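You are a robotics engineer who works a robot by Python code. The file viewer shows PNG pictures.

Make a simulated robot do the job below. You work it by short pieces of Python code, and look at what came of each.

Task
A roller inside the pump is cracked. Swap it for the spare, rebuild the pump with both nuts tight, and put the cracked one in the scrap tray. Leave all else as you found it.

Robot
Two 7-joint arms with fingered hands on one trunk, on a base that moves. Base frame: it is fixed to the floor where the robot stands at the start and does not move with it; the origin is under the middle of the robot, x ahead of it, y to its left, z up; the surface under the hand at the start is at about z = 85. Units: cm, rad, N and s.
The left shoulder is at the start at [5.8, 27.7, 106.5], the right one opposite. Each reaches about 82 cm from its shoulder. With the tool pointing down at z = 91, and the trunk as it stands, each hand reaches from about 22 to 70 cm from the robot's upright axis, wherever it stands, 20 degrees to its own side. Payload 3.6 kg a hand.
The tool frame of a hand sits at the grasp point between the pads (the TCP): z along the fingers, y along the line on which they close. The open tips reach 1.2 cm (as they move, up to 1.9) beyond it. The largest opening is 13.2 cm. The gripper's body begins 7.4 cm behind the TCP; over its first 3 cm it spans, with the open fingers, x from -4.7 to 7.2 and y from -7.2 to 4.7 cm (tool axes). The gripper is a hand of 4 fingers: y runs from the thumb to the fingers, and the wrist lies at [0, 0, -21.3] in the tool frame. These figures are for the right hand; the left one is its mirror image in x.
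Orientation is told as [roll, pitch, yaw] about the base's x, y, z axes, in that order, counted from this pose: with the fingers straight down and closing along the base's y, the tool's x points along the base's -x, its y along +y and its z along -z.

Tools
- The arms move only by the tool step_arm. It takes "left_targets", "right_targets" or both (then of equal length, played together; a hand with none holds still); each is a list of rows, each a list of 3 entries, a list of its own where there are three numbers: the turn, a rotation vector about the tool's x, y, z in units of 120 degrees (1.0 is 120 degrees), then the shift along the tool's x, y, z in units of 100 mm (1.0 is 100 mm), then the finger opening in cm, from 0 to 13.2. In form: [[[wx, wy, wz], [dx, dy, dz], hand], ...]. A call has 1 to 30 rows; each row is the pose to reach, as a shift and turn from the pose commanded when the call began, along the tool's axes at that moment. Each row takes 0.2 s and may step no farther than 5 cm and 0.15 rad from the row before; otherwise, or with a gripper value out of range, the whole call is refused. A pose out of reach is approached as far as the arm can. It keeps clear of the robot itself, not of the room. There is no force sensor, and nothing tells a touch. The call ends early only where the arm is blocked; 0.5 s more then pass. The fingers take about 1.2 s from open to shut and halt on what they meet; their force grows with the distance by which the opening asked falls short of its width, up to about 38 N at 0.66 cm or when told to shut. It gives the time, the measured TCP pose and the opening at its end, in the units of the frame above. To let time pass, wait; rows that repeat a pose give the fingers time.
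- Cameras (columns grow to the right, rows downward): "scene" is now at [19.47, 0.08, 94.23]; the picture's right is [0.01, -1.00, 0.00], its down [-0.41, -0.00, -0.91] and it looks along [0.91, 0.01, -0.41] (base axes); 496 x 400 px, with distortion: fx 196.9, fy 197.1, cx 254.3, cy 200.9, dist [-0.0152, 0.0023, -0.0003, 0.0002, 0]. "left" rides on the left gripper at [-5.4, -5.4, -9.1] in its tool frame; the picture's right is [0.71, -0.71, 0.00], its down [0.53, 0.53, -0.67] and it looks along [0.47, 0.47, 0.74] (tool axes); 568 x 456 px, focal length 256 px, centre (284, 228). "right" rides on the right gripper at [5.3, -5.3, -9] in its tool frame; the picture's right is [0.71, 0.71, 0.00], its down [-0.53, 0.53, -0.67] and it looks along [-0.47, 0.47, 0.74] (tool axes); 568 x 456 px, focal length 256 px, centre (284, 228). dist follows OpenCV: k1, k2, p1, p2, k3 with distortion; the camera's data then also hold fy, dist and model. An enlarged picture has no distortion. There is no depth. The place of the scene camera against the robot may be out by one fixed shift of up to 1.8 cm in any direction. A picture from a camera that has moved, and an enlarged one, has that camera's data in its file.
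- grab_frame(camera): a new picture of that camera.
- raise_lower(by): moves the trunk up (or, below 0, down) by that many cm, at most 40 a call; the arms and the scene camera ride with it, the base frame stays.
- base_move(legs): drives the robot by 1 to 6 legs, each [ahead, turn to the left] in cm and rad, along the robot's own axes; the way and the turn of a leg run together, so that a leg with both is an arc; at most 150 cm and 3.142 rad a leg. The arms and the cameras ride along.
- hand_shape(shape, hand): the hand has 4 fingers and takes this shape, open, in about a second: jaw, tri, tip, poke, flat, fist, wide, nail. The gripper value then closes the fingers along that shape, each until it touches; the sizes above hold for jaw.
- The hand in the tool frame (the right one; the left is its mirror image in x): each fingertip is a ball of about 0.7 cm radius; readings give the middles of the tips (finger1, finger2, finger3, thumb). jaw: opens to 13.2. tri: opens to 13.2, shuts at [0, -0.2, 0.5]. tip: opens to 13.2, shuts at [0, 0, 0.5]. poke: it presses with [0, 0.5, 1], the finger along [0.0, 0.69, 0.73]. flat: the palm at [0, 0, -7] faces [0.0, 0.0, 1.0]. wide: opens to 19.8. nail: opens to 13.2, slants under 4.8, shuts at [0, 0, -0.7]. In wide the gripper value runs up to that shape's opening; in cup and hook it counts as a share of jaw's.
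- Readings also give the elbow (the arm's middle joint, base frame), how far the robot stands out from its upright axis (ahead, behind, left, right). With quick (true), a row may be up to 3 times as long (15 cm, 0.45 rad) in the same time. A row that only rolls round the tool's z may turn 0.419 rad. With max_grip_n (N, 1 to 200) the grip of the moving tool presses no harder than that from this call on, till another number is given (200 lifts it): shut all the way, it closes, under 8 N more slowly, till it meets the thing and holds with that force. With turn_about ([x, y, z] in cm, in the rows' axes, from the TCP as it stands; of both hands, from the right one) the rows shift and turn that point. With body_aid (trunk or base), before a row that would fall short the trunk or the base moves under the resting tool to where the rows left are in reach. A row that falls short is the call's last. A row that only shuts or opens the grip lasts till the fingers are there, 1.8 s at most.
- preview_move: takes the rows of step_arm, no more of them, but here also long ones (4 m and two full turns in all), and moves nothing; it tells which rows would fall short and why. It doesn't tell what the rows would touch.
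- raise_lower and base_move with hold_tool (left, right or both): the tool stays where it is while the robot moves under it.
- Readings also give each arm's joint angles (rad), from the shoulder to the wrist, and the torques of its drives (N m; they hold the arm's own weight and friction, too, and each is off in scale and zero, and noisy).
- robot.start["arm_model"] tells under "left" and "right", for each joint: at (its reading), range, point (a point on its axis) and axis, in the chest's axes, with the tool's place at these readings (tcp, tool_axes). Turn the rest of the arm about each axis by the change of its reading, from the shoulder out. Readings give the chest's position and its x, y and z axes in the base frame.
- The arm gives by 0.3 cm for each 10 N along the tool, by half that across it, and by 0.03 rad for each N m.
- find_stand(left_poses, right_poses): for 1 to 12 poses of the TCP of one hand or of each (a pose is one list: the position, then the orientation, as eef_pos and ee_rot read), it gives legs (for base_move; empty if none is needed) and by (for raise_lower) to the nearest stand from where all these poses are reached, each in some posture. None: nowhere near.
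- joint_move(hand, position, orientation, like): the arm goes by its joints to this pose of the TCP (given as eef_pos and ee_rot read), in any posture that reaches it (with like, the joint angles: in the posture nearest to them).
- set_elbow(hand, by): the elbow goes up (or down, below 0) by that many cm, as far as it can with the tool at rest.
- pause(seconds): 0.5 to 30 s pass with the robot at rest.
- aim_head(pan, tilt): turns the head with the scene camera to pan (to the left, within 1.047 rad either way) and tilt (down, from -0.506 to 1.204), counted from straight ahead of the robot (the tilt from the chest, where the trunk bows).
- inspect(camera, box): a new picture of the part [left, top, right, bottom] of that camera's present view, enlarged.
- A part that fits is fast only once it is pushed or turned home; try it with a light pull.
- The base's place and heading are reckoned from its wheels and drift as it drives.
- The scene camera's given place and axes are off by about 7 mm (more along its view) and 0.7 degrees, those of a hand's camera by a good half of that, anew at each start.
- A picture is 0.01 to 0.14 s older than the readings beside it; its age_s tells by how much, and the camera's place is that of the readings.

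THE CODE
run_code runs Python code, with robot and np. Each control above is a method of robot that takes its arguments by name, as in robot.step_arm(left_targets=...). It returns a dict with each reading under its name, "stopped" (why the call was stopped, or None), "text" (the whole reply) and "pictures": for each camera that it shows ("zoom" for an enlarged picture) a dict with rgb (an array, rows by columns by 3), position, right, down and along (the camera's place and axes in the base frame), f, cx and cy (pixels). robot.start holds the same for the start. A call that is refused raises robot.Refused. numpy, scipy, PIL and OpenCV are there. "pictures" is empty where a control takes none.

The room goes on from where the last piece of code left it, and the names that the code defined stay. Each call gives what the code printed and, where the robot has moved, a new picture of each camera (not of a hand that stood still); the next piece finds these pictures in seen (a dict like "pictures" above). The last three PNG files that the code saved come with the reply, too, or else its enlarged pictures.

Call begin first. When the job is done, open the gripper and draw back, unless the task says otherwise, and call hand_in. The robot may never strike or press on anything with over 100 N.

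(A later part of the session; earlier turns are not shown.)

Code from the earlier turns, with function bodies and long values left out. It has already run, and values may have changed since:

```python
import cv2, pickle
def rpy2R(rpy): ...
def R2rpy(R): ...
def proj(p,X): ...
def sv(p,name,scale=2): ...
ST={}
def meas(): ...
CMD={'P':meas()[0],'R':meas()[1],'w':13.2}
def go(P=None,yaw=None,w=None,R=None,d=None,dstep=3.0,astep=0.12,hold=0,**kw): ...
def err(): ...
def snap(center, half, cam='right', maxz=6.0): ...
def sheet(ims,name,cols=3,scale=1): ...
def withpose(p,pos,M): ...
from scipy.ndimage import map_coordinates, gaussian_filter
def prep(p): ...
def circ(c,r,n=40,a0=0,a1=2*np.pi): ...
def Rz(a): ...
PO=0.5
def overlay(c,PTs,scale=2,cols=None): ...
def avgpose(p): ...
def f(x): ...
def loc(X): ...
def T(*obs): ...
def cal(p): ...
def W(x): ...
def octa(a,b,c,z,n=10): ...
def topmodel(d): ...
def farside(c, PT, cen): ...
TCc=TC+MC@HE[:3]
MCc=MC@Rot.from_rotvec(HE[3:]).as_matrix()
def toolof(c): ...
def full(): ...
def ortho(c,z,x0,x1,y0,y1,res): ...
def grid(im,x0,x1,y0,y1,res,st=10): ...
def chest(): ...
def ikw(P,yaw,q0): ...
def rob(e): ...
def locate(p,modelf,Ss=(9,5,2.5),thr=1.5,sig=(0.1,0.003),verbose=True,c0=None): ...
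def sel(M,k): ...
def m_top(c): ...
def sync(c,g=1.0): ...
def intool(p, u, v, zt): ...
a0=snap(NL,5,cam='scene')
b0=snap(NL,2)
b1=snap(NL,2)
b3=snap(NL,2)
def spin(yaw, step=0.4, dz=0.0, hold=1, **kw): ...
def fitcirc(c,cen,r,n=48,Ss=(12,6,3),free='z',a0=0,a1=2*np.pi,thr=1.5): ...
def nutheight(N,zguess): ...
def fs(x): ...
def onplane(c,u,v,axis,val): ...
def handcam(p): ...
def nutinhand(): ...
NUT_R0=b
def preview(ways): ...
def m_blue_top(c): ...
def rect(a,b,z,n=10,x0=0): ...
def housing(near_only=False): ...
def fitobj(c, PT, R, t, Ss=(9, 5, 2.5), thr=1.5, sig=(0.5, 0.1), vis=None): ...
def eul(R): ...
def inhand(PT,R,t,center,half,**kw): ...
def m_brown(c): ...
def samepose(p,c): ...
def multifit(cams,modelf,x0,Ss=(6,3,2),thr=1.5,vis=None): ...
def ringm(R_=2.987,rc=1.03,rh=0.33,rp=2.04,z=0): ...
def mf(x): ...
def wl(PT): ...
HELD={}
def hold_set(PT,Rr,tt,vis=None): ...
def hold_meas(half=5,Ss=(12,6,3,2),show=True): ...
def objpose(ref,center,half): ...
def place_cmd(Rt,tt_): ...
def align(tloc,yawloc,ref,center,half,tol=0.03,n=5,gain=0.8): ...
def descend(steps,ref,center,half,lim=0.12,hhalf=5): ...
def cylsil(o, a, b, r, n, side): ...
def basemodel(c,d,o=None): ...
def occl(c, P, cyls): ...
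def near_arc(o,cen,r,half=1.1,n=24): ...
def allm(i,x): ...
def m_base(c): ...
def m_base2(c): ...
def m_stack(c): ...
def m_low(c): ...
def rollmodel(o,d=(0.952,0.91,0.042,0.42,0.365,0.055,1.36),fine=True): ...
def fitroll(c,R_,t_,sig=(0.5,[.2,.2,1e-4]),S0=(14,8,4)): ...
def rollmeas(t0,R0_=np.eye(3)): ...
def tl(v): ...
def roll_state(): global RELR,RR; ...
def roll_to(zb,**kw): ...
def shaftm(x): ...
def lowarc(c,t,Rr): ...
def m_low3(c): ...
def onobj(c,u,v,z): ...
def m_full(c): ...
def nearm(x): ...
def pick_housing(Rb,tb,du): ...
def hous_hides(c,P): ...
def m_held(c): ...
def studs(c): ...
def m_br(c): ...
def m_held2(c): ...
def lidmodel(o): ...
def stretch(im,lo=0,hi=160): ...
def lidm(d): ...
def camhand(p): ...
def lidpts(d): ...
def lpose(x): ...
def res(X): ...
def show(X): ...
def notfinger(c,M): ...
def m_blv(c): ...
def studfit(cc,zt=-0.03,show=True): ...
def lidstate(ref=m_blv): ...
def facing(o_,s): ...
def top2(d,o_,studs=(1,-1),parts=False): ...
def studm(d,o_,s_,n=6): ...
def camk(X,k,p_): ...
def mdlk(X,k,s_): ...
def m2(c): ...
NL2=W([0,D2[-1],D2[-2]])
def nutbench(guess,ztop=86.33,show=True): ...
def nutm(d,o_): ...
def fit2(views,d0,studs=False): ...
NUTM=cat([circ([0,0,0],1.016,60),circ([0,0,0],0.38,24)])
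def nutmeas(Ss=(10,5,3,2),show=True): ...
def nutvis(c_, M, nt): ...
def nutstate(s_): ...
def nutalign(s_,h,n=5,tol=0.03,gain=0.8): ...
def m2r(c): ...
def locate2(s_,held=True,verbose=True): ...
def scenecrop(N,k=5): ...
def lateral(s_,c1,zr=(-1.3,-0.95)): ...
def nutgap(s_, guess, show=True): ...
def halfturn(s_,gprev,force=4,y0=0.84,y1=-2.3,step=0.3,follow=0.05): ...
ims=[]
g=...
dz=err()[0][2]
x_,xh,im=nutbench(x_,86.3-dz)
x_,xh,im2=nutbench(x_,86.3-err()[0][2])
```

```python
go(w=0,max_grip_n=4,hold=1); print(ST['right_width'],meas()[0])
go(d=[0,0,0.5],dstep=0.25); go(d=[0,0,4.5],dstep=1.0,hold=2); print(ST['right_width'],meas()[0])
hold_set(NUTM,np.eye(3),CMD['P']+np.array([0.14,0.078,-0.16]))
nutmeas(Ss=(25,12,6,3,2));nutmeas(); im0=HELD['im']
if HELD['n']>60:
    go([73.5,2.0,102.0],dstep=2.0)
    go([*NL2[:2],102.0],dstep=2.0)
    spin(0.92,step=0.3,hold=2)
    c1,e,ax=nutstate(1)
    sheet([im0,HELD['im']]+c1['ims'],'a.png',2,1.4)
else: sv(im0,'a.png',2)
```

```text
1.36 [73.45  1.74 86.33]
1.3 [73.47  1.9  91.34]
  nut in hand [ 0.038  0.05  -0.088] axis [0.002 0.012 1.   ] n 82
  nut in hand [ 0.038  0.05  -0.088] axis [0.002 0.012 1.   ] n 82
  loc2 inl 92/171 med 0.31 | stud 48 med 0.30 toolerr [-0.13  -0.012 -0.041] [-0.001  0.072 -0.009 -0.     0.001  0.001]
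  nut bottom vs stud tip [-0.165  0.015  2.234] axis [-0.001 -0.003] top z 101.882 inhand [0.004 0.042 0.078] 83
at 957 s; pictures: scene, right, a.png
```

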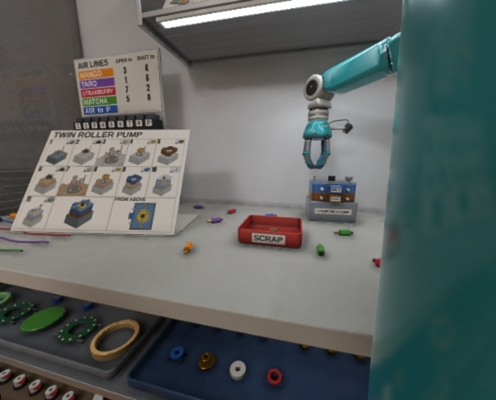

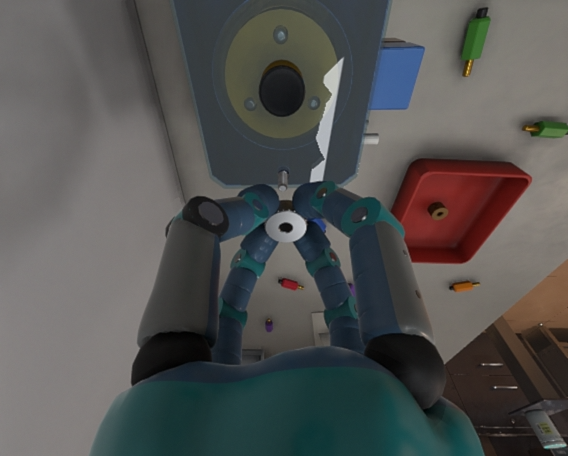

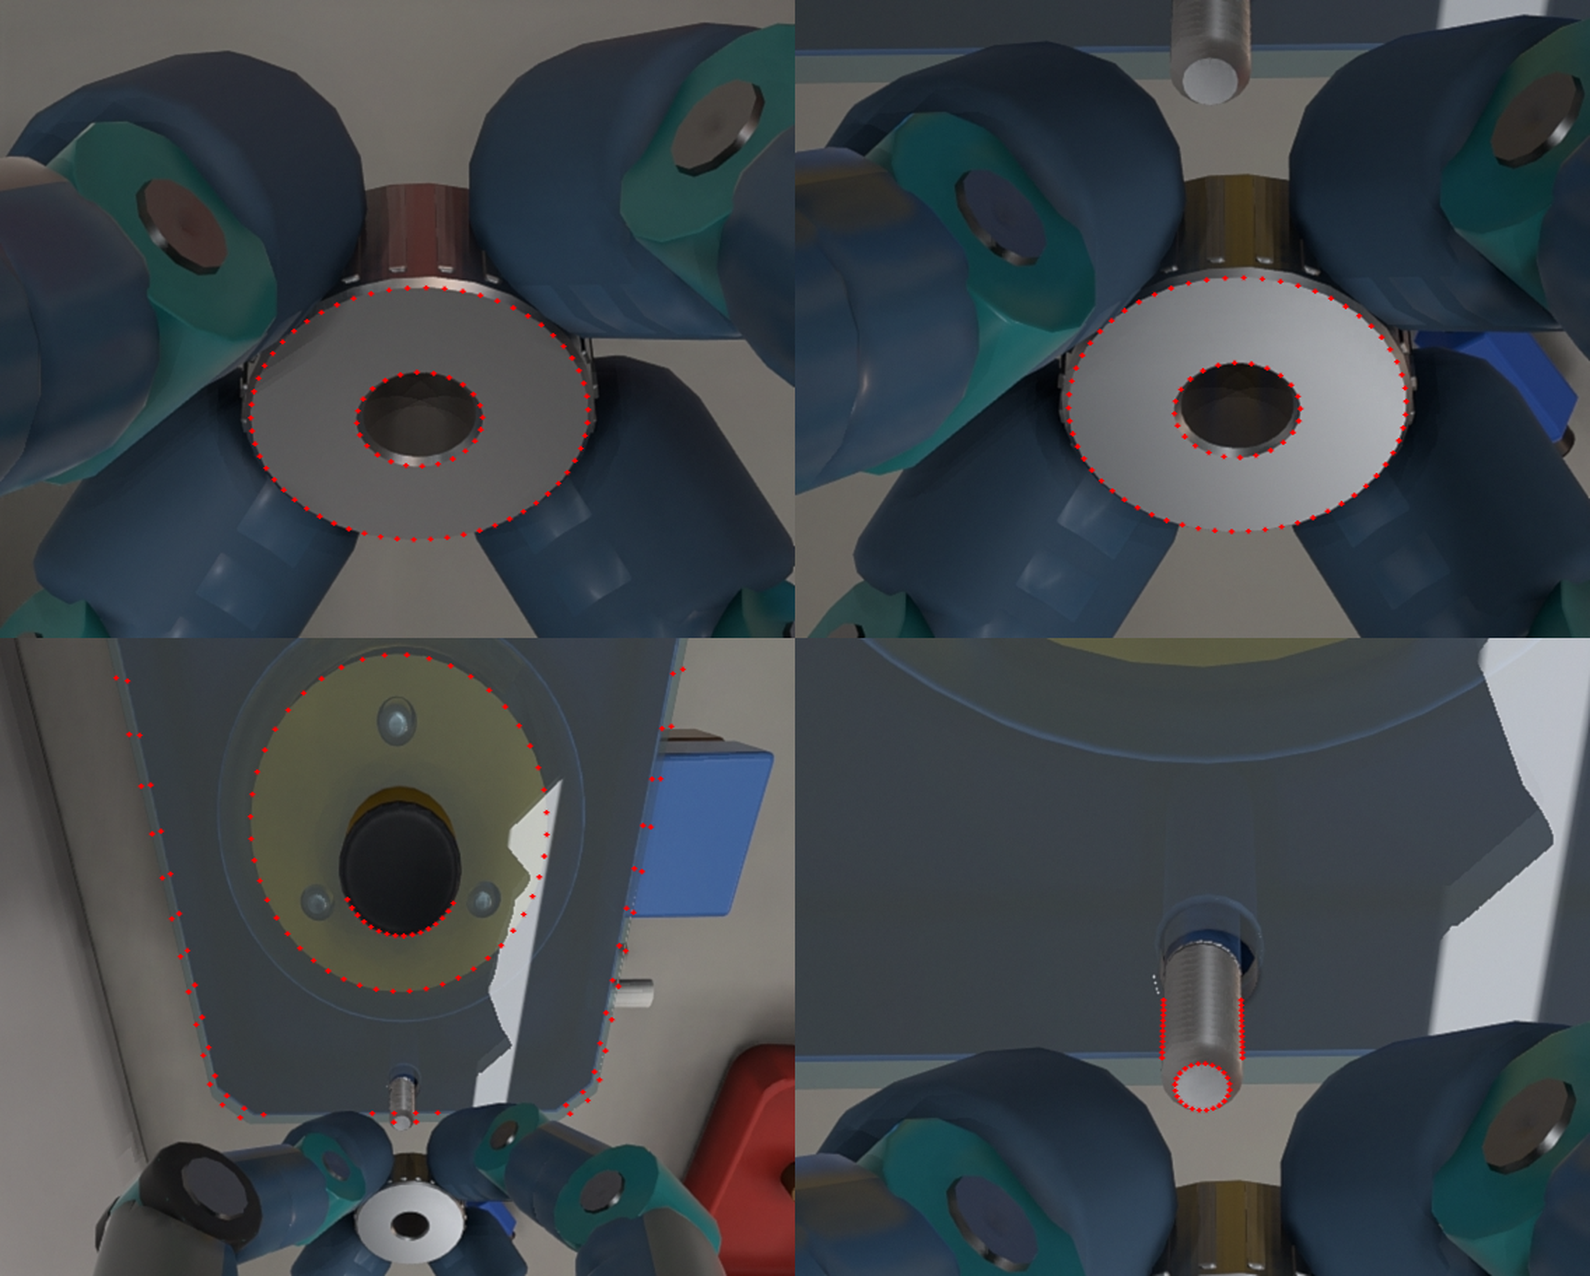

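```python
c1,e,ax=nutalign(1,0.8,n=3,gain=0.9)
im1=c1['ims'][1]
go(d=[-0.7*e[0],-0.7*e[1],0.3-e[2]],dstep=0.2,hold=2)
c1,e,ax=nutstate(1)
sheet([im1,HELD['im'],c1['ims'][1],scenecrop(NL2,3)],'a.png',2,1.4)
```

```text
loc2 inl 91/171 med 0.31 | stud 48 med 0.29 toolerr [-0.13  -0.012 -0.041] [-0.003  0.07  -0.009 -0.     0.001  0.001]
  nut bottom vs stud tip [-0.165  0.015  2.234] axis [-0.001 -0.003] top z 101.882 inhand [0.005 0.042 0.077] 83
  loc2 inl 77/158 med 0.38 | stud 12 med 0.40 toolerr [-0.01   0.006 -0.051] [ 0.014 -0.026  0.035 -0.001  0.001  0.003]
  nut bottom vs stud tip [0.104 0.027 0.789] axis [-0.    -0.005] top z 100.436 inhand [0.003 0.042 0.079] 83
  loc2 inl 80/157 med 0.35 | stud 12 med 0.28 toolerr [-0.068  0.03  -0.026] [ 0.104  0.067 -0.005 -0.001  0.001  0.001]
  nut bottom vs stud tip [-0.043  0.021  0.826] axis [-0.004  0.003] top z 100.473 inhand [0.003 0.042 0.078] 83
  loc2 inl 82/155 med 0.37 | stud 0 med 0.00 toolerr [ 0.039  0.033 -0.04 ] [ 0.052 -0.019 -0.013 -0.002  0.001  0.001]
  nut bottom vs stud tip [0.094 0.01  0.286] axis [-0.004  0.003] top z 99.933 inhand [0.003 0.042 0.078] 83
at 960 s; pictures: scene, right, a.png
```

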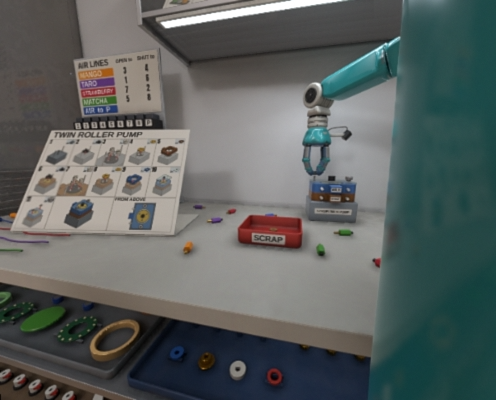

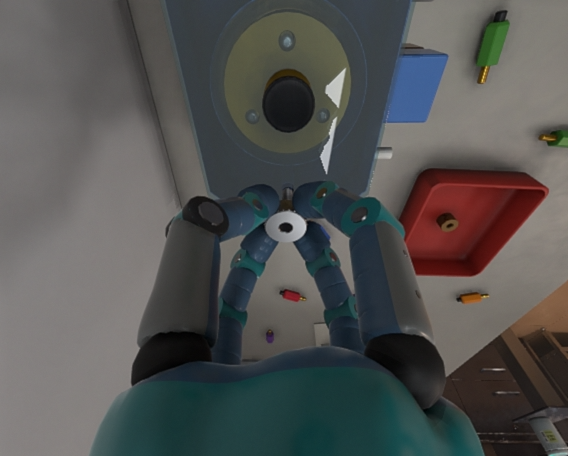

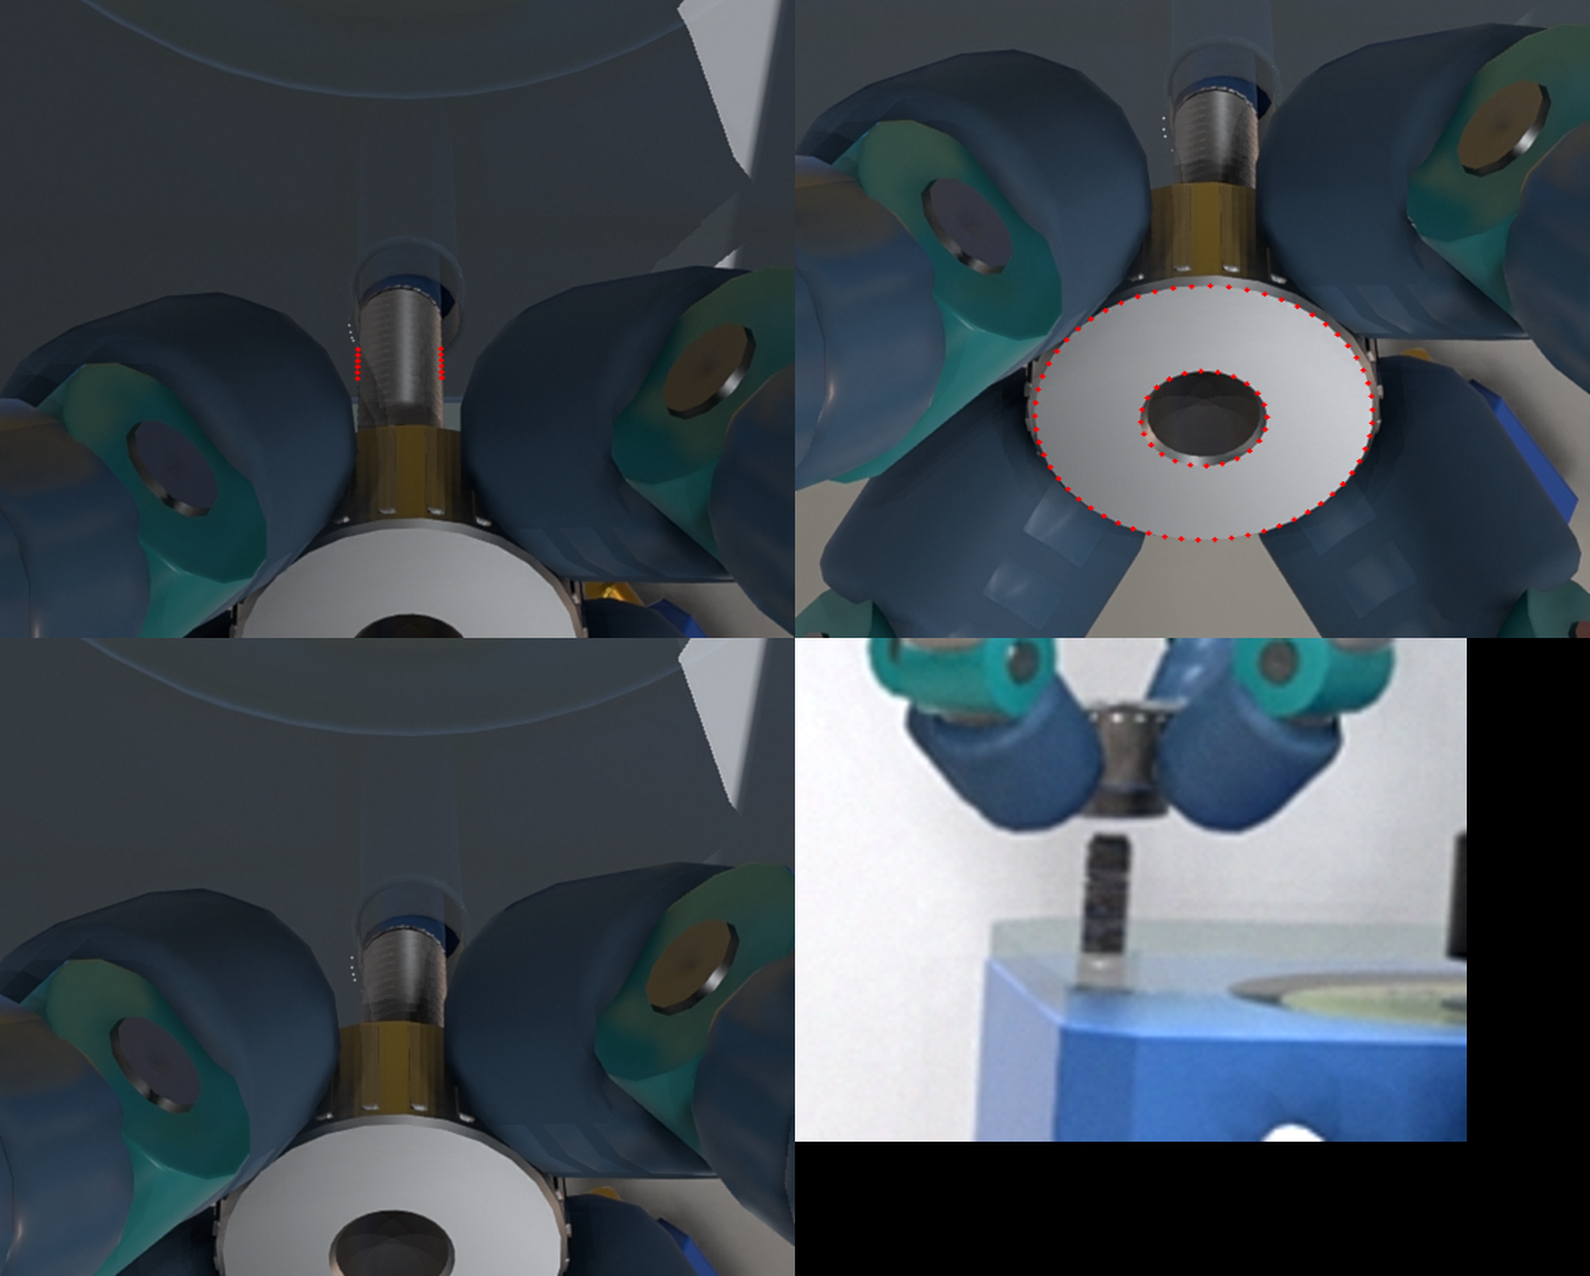

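```python
t_start=HELD['t'].copy(); ims=[]
for k,dz in enumerate([0.17,0.2,0.2,0.25,0.3,0.22,0.1]):
    go(d=[-0.05 if k==0 else -0.3*e[0],0.02 if k==0 else 0,-dz],dstep=0.1,hold=2)
    c1,e,ax=nutstate(1); ims.append(HELD['im'])
    if np.linalg.norm(HELD['t']-t_start)>0.13 or np.abs(ax[:2]).max()>0.05: print('contact');break
    if e[2]<-1.13: break
sheet(ims[-5:]+[scenecrop(NL2,3)],'a.png',3,1)
```

```text
loc2 inl 84/155 med 0.27 | stud 0 med 0.00 toolerr [0.005 0.026 0.009] [-0.014  0.037  0.062 -0.002 -0.    -0.003]
  nut bottom vs stud tip [0.014 0.024 0.164] axis [-0.006  0.002] top z 99.812 inhand [0.003 0.042 0.078] 83
  loc2 inl 85/154 med 0.31 | stud 0 med 0.00 toolerr [-0.014  0.03   0.036] [ 0.056  0.075 -0.072 -0.001 -0.    -0.001]
  nut bottom vs stud tip [-0.012  0.025 -0.007] axis [-0.005  0.003] top z 99.640 inhand [0.004 0.041 0.077] 83
  loc2 inl 83/153 med 0.31 | stud 0 med 0.00 toolerr [-0.096  0.046  0.038] [ 0.045  0.016  0.032 -0.001  0.    -0.002]
  nut bottom vs stud tip [-0.089  0.04  -0.207] axis [-0.007  0.002] top z 99.440 inhand [0.007 0.041 0.079] 84
  loc2 inl 84/153 med 0.30 | stud 0 med 0.00 toolerr [-0.105  0.089  0.037] [ 0.069  0.05  -0.033 -0.001  0.001 -0.001]
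  nut bottom vs stud tip [-0.062  0.071 -0.463] axis [-0.019  0.   ] top z 99.185 inhand [0.023 0.039 0.083] 84
  loc2 inl 83/152 med 0.31 | stud 0 med 0.00 toolerr [-0.122  0.009  0.054] [ 0.097  0.02   0.05  -0.001  0.001 -0.002]
  nut bottom vs stud tip [-0.067  0.006 -0.744] axis [-0.01   0.001] top z 98.904 inhand [0.007 0.043 0.082] 84
  loc2 inl 73/151 med 0.38 | stud 0 med 0.00 toolerr [-0.054  0.032  0.058] [ 0.107  0.028 -0.022 -0.002  0.     0.002]
  nut bottom vs stud tip [ 0.015  0.027 -0.962] axis [-0.009  0.002] top z 98.685 inhand [0.009 0.046 0.084] 81
  loc2 inl 75/151 med 0.35 | stud 0 med 0.00 toolerr [-0.079  0.002 -0.004] [ 0.004 -0.032  0.031 -0.002 -0.     0.001]
  nut bottom vs stud tip [-0.016  0.017 -1.144] axis [ 0.002 -0.002] top z 98.503 inhand [-0.009  0.046  0.104] 82
at 969 s; pictures: scene, right, a.png
```

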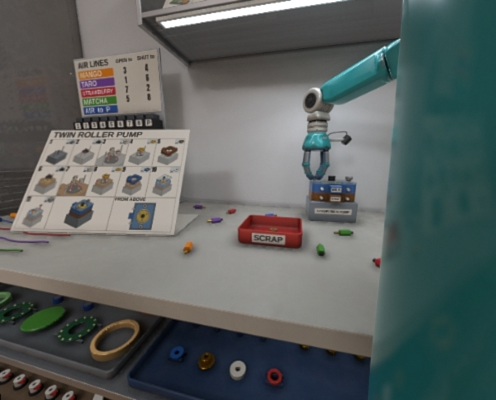

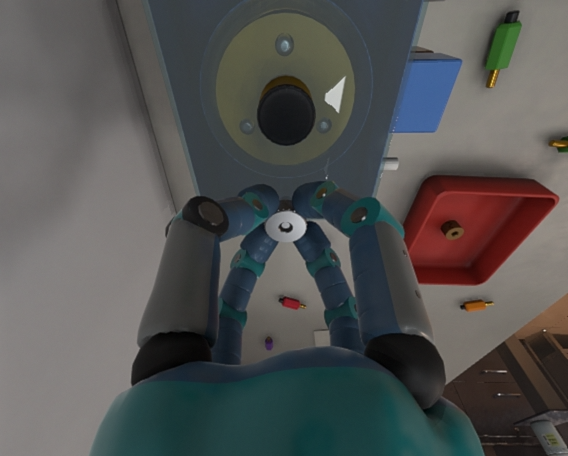

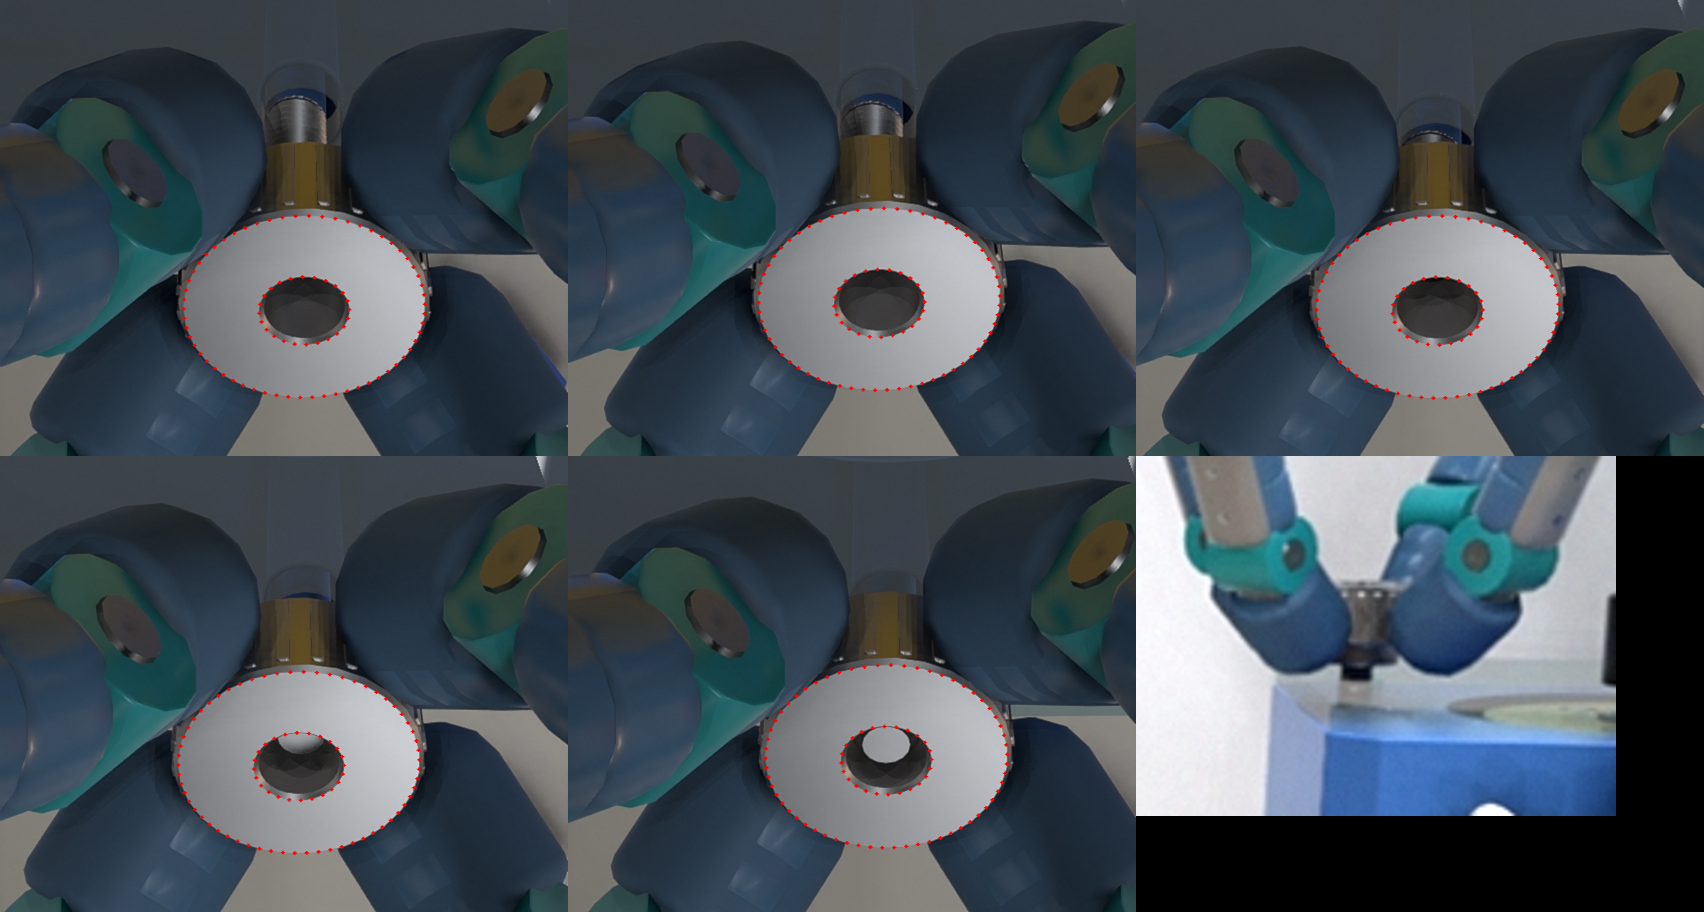

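```python
go(w=3.4,hold=1)
go([*CMD['P'][:2],98.68],yaw=0.84,hold=2)
g,o_,im0=nutgap(1,-0.2); ims=[im0]
print(CMD['P'],meas()[0])
gp=g
g,o_,im=halfturn(1,g); ims.append(im)
sheet(ims,'a.png',2,1.3)
```

```text
tip over nut top -0.208 nut-hand [-0.04  -0.005 -0.211] axis [-0.008 -0.001] 72 30
[82.694 -3.453 98.68 ] [82.5  -3.5  98.76]
  tip over nut top -0.163 nut-hand [-0.014 -0.083 -0.238] axis [-0.    -0.001] 84 30
   w 1.61 1.65 err (array([-0.074, -0.017, -0.   ]), array([-0.005,  0.002, -0.003])) z 98.63000000000001
at 980 s; pictures: scene, right, a.png
```

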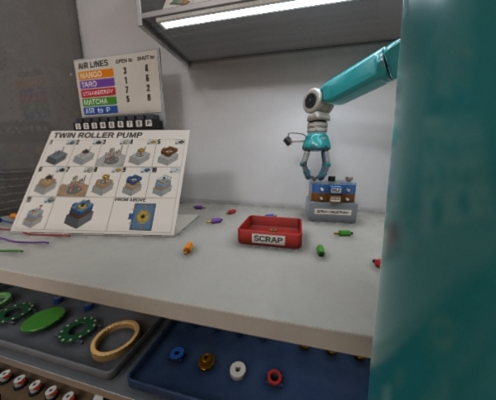

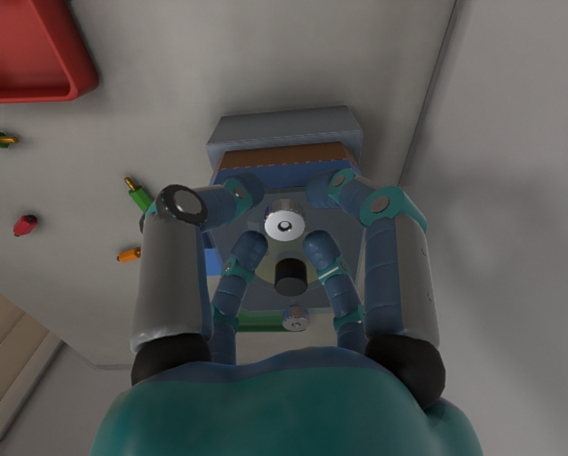

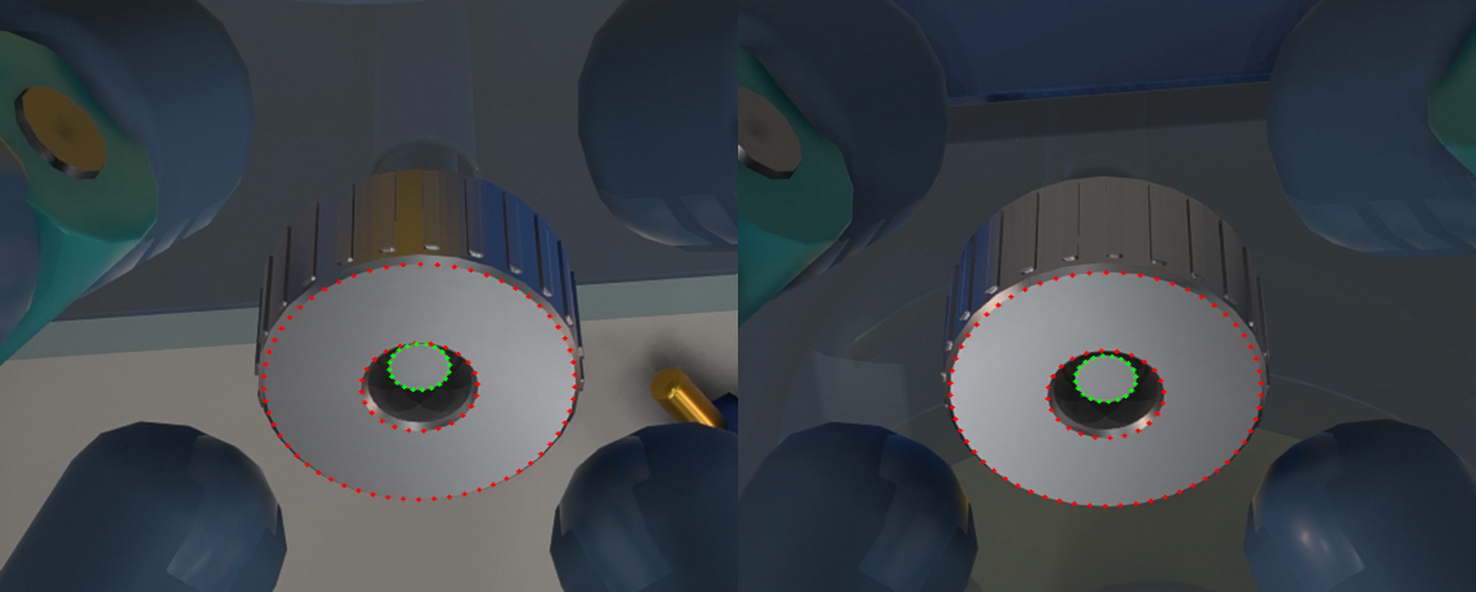

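```python
go(d=[-0.03,-0.04,0])
ims=[]
for k in range(4):
    spin(0.84,hold=1)
    gp=g
    g,o_,im=halfturn(1,g); ims.append(im)
    if g-gp<0.03: print('no advance');break
sheet([ims[-1],NUT_R0,b0,b1,b3,a0],'a.png',3,1)
```

```text
tip over nut top -0.112 nut-hand [ 0.014 -0.025 -0.104] axis [ 0.004 -0.003] 83 30
   w 1.55 1.54 err (array([ 0.006,  0.063, -0.02 ]), array([-0.004, -0.003,  0.001])) z 98.58000000000001
  tip over nut top -0.062 nut-hand [ 0.006  0.019 -0.171] axis [ 0.006 -0.004] 84 30
   w 1.7 1.71 err (array([-0.084,  0.003,  0.08 ]), array([-0.005, -0.007, -0.001])) z 98.53000000000002
  tip over nut top -0.011 nut-hand [ 0.013  0.003 -0.186] axis [ 0.004 -0.002] 84 30
   w 1.6 1.64 err (array([-0.084,  0.003, -0.09 ]), array([-0.002, -0.002, -0.004])) z 98.48000000000002
  tip over nut top 0.040 nut-hand [-0.019  0.032 -0.123] axis [ 0.    -0.002] 84 30
   w 1.41 1.45 err (array([ 0.036, -0.027,  0.01 ]), array([-0.004,  0.001,  0.002])) z 98.43000000000002
at 1025 s; pictures: scene, right, a.png
```

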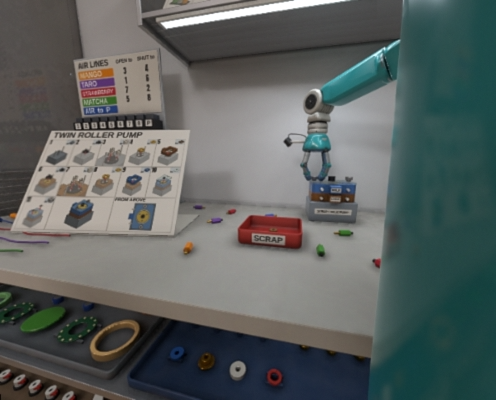

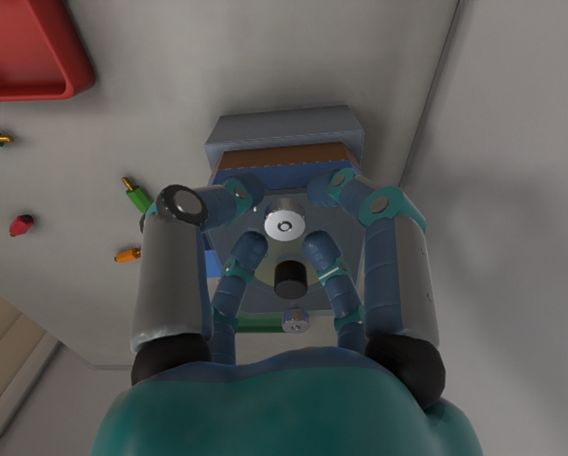

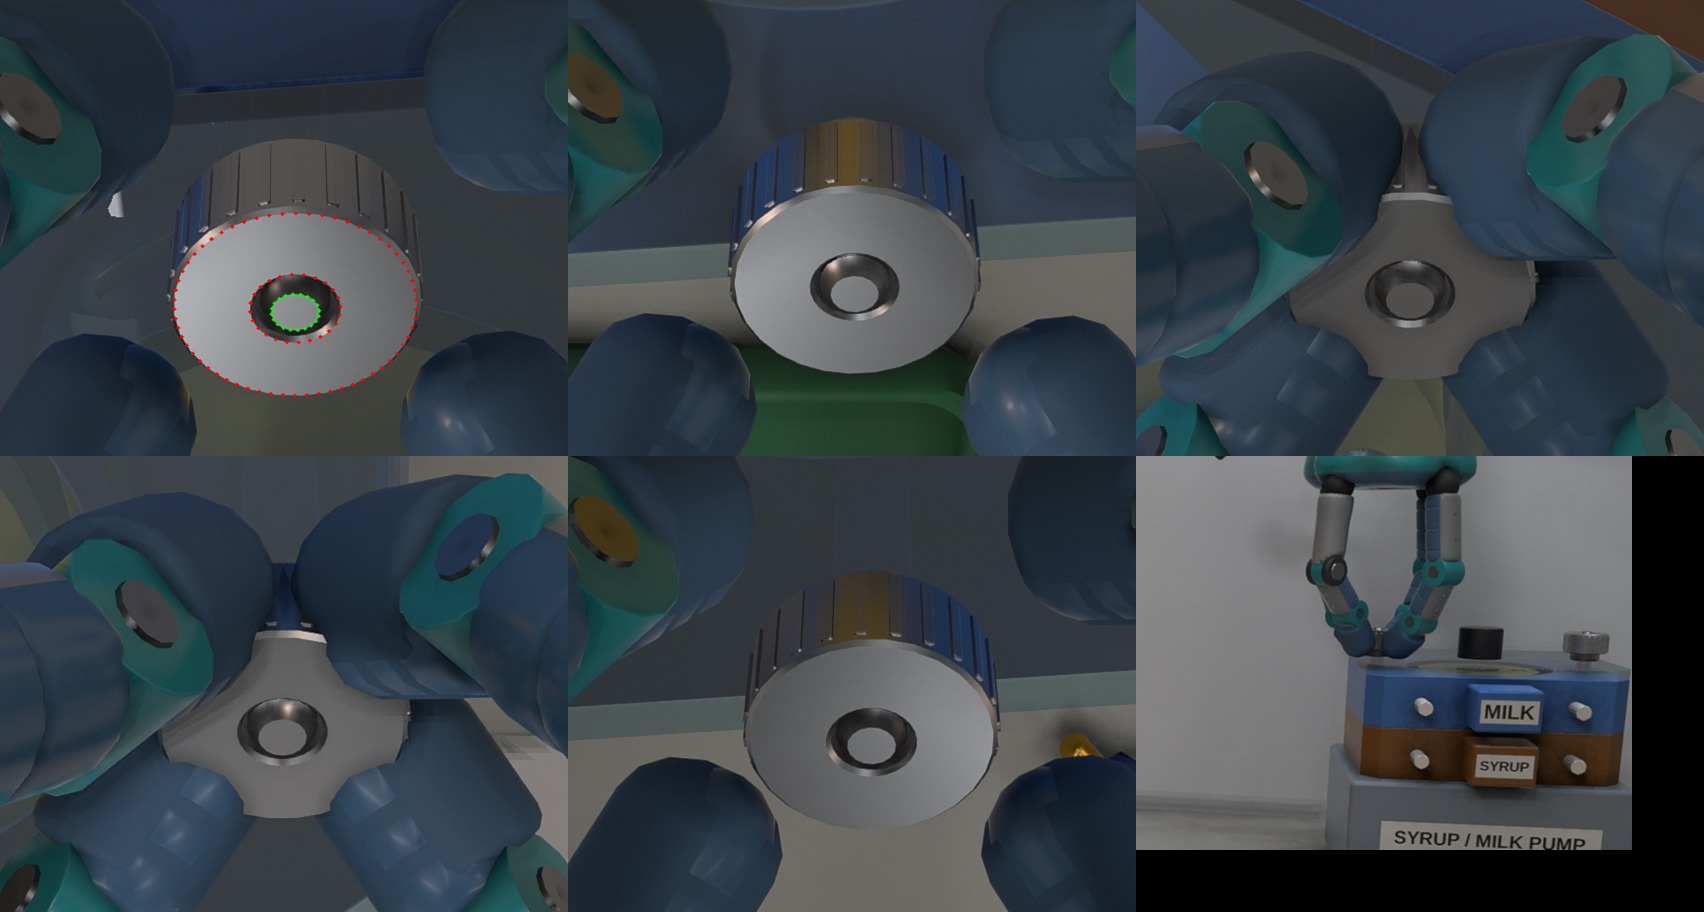

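```python
def gapof(p_,uv0=None,zrel=-0.2):
    p_=dict(p_); prep(p_); c_=withpose(p_,rpy2R([0,0,0])@TCc,rpy2R([0,0,0])@MCc)
    x1,n1=fitcirc(c_,[0,0,zrel],1.03,free='xy',Ss=(45,25,12),n=60)
    x2,n2=fitcirc(c_,x1[:3],0.37,free='xy',Ss=(12,6),n=40)
    Rr_,tt_,n_,M_=fitobj(c_,NUTM,np.eye(3),x2[:3],Ss=(6,3,2),thr=1.0,sig=(0.15,np.array([0.02,0.02,0.1])))
    best=None; g=c_['g']; a=np.linspace(0,2*np.pi,40,endpoint=False); ring=np.stack([np.cos(a),np.sin(a),0*a],1)
    rt=np.array(c_['right'])*[1,1,0]; rt/=np.linalg.norm(rt)
    for dz in np.arange(-0.0,0.2,0.005):
        for dx in np.arange(-0.03,0.031,0.01):
            v=[]
            for r_ in (0.188,0.212):
                uv=proj(c_,tt_+Rr_[:,2]*dz+dx*rt+r_*ring); v.append(map_coordinates(g[1],[uv[:,1]-PO,uv[:,0]-PO],order=1))
            sc_=np.clip(np.abs(v[0]-v[1]),0,15).mean()
            if best is None or sc_>best[0]: best=(sc_,dz,dx)
    x3,n3=fitcirc(c_,tt_+Rr_[:,2]*best[1]+best[2]*rt,0.2,free='xy',Ss=(3,2),n=30)
    uv=proj(c_,x3[:3])[0]; zz=np.arange(-0.4,0.3,0.0005); vv=proj(c_,tt_+zz[:,None]*Rr_[:,2])[:,1]; dz=zz[np.argmin(abs(vv-uv[1]))]
    # phase of the knurl (24 ribs): brightness just below the rim on the near side
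    a0_=np.arctan2(*(np.array(c_['position'])-tt_)[1::-1]); aa=a0_+np.linspace(-0.79,0.79,300); pr=0
    for z in (-0.11,-0.13,-0.15):
        uv=proj(c_,tt_+np.stack([1.075*np.cos(aa),1.075*np.sin(aa),0*aa+z],1)); pr=pr+map_coordinates(g[1],[uv[:,1]-PO,uv[:,0]-PO],order=1)
    pr=pr-gaussian_filter(pr,25); z_=(pr*np.hanning(300)*np.exp(1j*24*(aa-a0_))).sum()
    return dz,np.angle(z_)/24,n_,n3,overlay(c_,[M_,circ(x3[:3],0.2,20)],1)
outs=[gapof(p_) for p_ in (NUT_R0,b3,snap(CMD['P']+[0,0,-0.3],2))]
for o_ in outs: print(o_[:4])
sheet([o_[4] for o_ in outs],'a.png',3,1)
```

```text
(np.float64(0.08500000000000041), np.float64(-0.07730680134551025), 81, 30)
(np.float64(0.03950000000000037), np.float64(0.07285870606813073), 73, 30)
(np.float64(0.04000000000000037), np.float64(0.05721481436398377), 84, 30)
at 1025 s; pictures: a.png
```

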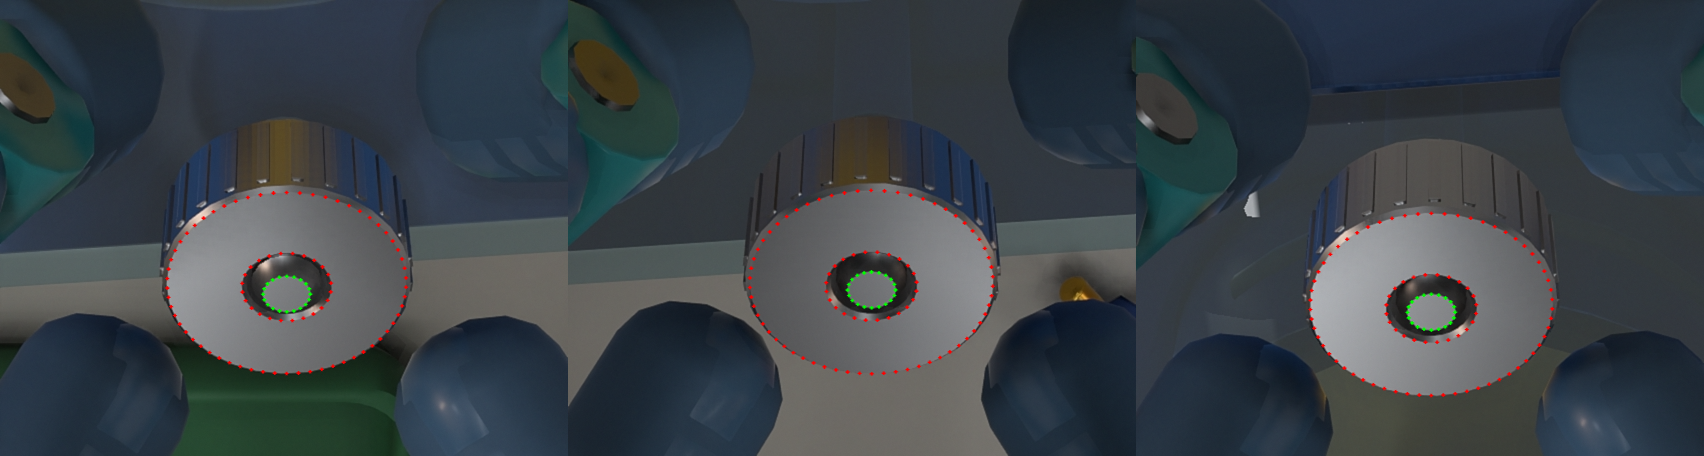

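```python
SCref=snap(W([0,0,-6]),9,cam='scene')
def pumpshift():
    s2=snap(W([0,0,-6]),9,cam='scene')
    uv=proj(SCref,W([-5.4,0,-10]))[0].astype(int)
    a=SCref['rgb'].mean(2).astype(np.float32); b=s2['rgb'].mean(2).astype(np.float32)
    sl=(slice(max(0,uv[1]-50),uv[1]+50),slice(max(0,uv[0]-150),uv[0]+150))
    return np.round(cv2.phaseCorrelate(a[sl],b[sl])[0],2)
spin(0.84,hold=1)
go(d=[0,0,-0.02],hold=1)
go(w=0,max_grip_n=4,hold=1)
ims=[]
def look():
    o=gapof(snap(CMD['P']+[0,0,-0.3],2)); ims.append(o[4])
    print('yaw %.2f gap %.3f phase %.3f'%(R2rpy(CMD['R'])[2],o[0],o[1]),o[2:4],'w',ST['right_width'],'yawerr %.3f'%err()[1][2],'tq',np.round(ST.get('right_torques',ST.get('right_joint_torques',[0]))[-1],2),'pump',pumpshift())
    return o
print([k for k in ST.keys()])
look()
for y in (-0.7,-1.3,-1.6,-1.8,-2.0,-2.2,-2.4):
    spin(y,step=0.14,dz=-0.016*(R2rpy(CMD['R'])[2]-y),hold=2); look()
sheet(ims[-6:],'a.png',3,1)
```

```text
['stopped', 'time', 'left_eef_pos', 'left_ee_rot', 'left_width', 'left_shape', 'left_fingertips', 'left_joint angles', 'left_joint torques', 'left_elbow', 'right_eef_pos', 'right_ee_rot', 'right_width', 'right_shape', 'right_fingertips', 'right_joint angles', 'right_joint torques', 'right_elbow', 'trunk travel left (down, up)', 'robot x, y, heading', 'stands out', 'chest position', 'chest axes', 'head pan, tilt', "right joints allow a turn about the tool's z of", 'right hand out of reach, approached as far as the arm can']
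yaw 0.84 gap 0.040 phase -0.032 (82, 30) w 1.45 yawerr -0.000 tq 0 pump [-0.06 -0.06]
yaw -0.70 gap 0.064 phase -0.029 (78, 30) w 1.45 yawerr -0.001 tq 0 pump [0.01 0.1 ]
yaw -1.30 gap 0.074 phase -0.016 (79, 30) w 1.56 yawerr -0.003 tq 0 pump [-2.75  0.05]
yaw -1.60 gap 0.077 phase -0.016 (78, 30) w 1.47 yawerr -0.004 tq 0 pump [-2.82  0.11]
yaw -1.80 gap 0.082 phase -0.053 (47, 26) w 1.46 yawerr 0.001 tq 0 pump [0.08 0.09]
yaw -2.00 gap 0.084 phase -0.052 (50, 29) w 1.39 yawerr -0.003 tq 0 pump [-0.07 -0.88]
yaw -2.20 gap 0.086 phase -0.029 (51, 30) w 1.39 yawerr -0.002 tq 0 pump [-2.29 -1.09]
yaw -2.40 gap 0.090 phase -0.015 (52, 30) w 1.45 yawerr -0.003 tq 0 pump [-2.62 -0.91]
at 1040 s; pictures: scene, right, a.png
```

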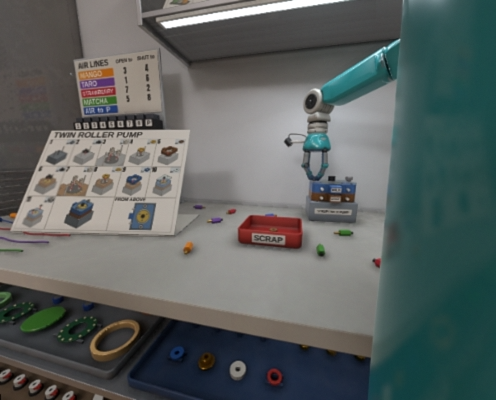

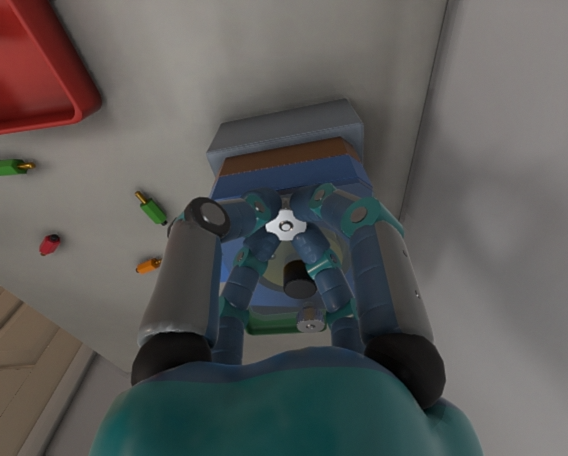

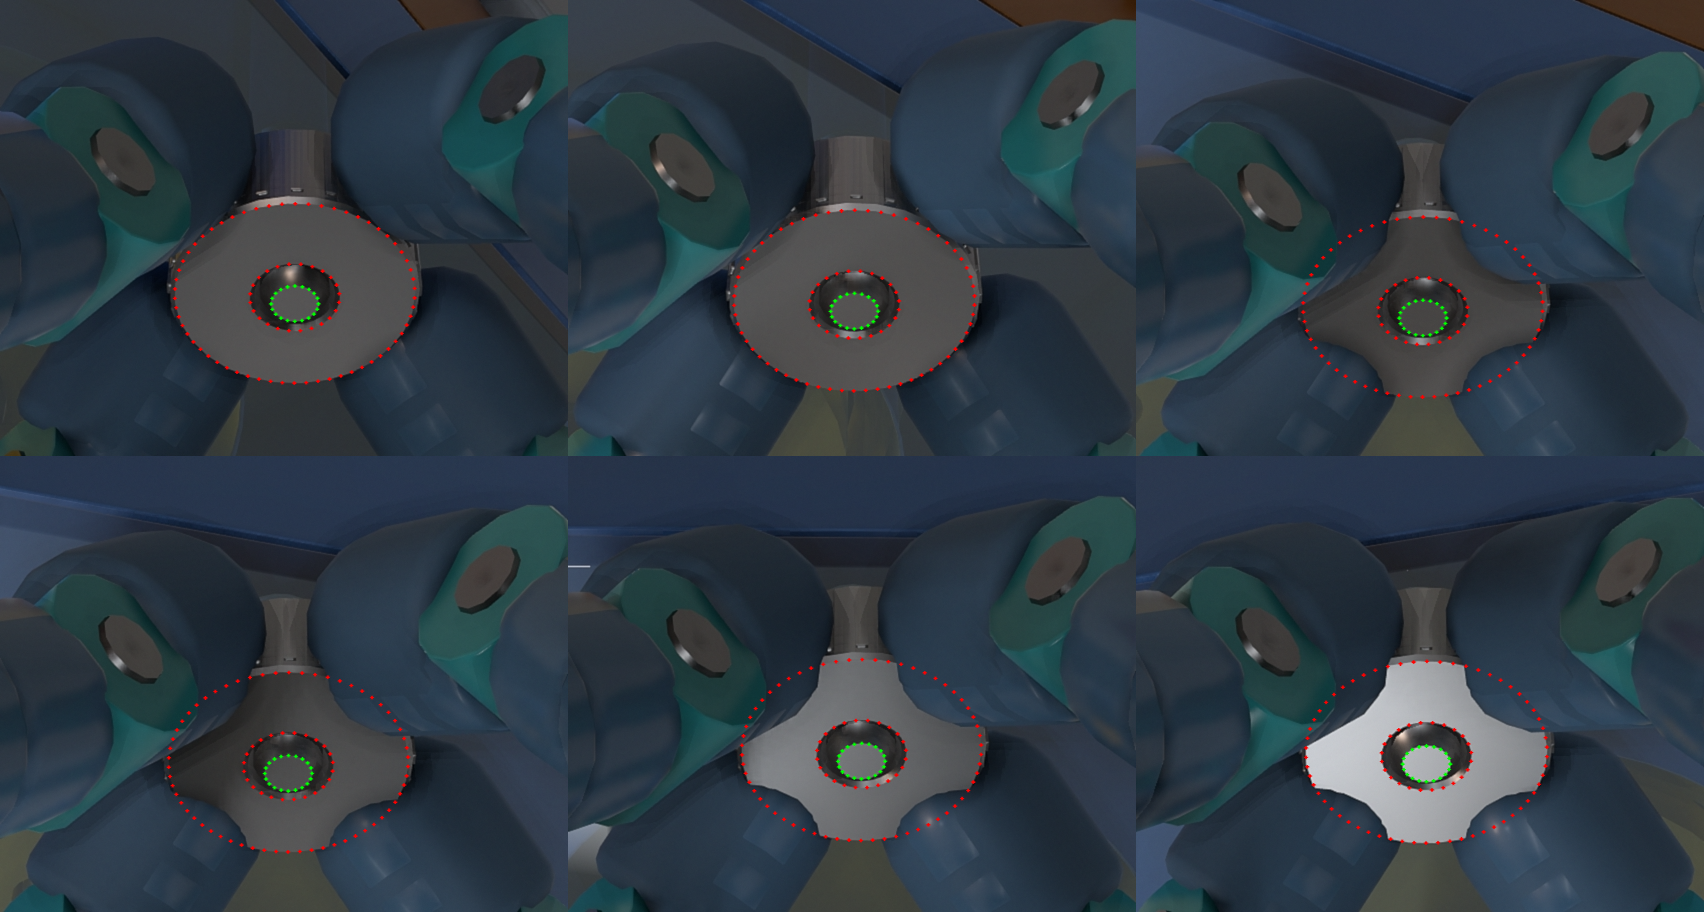

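```python
def pumpshift():
    s2=robot.inspect(camera='scene',box=[292,170,375,237])['pictures']['zoom']
    global SCB
    if SCB is None: SCB=s2
    a=SCB['rgb'].mean(2).astype(np.float32); b=s2['rgb'].mean(2).astype(np.float32)
    sl=(slice(200,320),slice(80,420))
    return np.round(cv2.phaseCorrelate(a[sl],b[sl])[0],2)
SCB=None
ims=[]
def look():
    o=gapof(snap(CMD['P']+[0,0,-0.3],2)); ims.append(o[4])
    print('yaw %.2f gap %.4f phase %.3f'%(R2rpy(CMD['R'])[2],o[0],o[1]),o[2:4],'w',ST['right_width'],'yawerr %.3f'%err()[1][2],'tq',np.round(ST['right_joint torques'][-1],2),'pump',pumpshift())
    return o
go(w=3.4,hold=1); look()
spin(0.84,hold=2); look()
go(w=0,max_grip_n=4,hold=1); look()
for y in (0.7,0.56,0.42,0.28,0.14,0.0):
    spin(y,step=0.07,hold=2); look()
sheet(ims,'a.png',3,1)
```

```text
yaw -2.40 gap 0.0865 phase 0.092 (83, 30) w 3.39 yawerr -0.003 tq -0.3 pump [ 0. -0.]
yaw 0.84 gap 0.0845 phase -0.117 (72, 30) w 3.38 yawerr 0.006 tq -0.24 pump [ 0.14 -0.01]
yaw 0.84 gap 0.0890 phase -0.106 (78, 30) w 1.63 yawerr -0.001 tq -0.31 pump [ 0.01 -0.17]
yaw 0.70 gap 0.0905 phase -0.082 (71, 29) w 1.39 yawerr -0.001 tq -0.26 pump [ 0.11 -0.07]
yaw 0.56 gap 0.0920 phase -0.078 (74, 26) w 1.38 yawerr 0.003 tq -0.3 pump [ 0.07 -0.26]
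yaw 0.42 gap 0.0950 phase -0.072 (74, 26) w 1.37 yawerr -0.001 tq -0.24 pump [-0.07 -0.24]
yaw 0.28 gap 0.0965 phase -0.063 (76, 24) w 1.31 yawerr 0.005 tq -0.26 pump [-0.23 -0.21]
yaw 0.14 gap 0.0990 phase -0.048 (76, 24) w 1.34 yawerr -0.003 tq -0.25 pump [-0.17 -0.32]
yaw -0.00 gap 0.0990 phase -0.039 (72, 28) w 1.33 yawerr 0.005 tq -0.22 pump [-0.23 -0.33]
at 1052 s; pictures: scene, right, a.png
```

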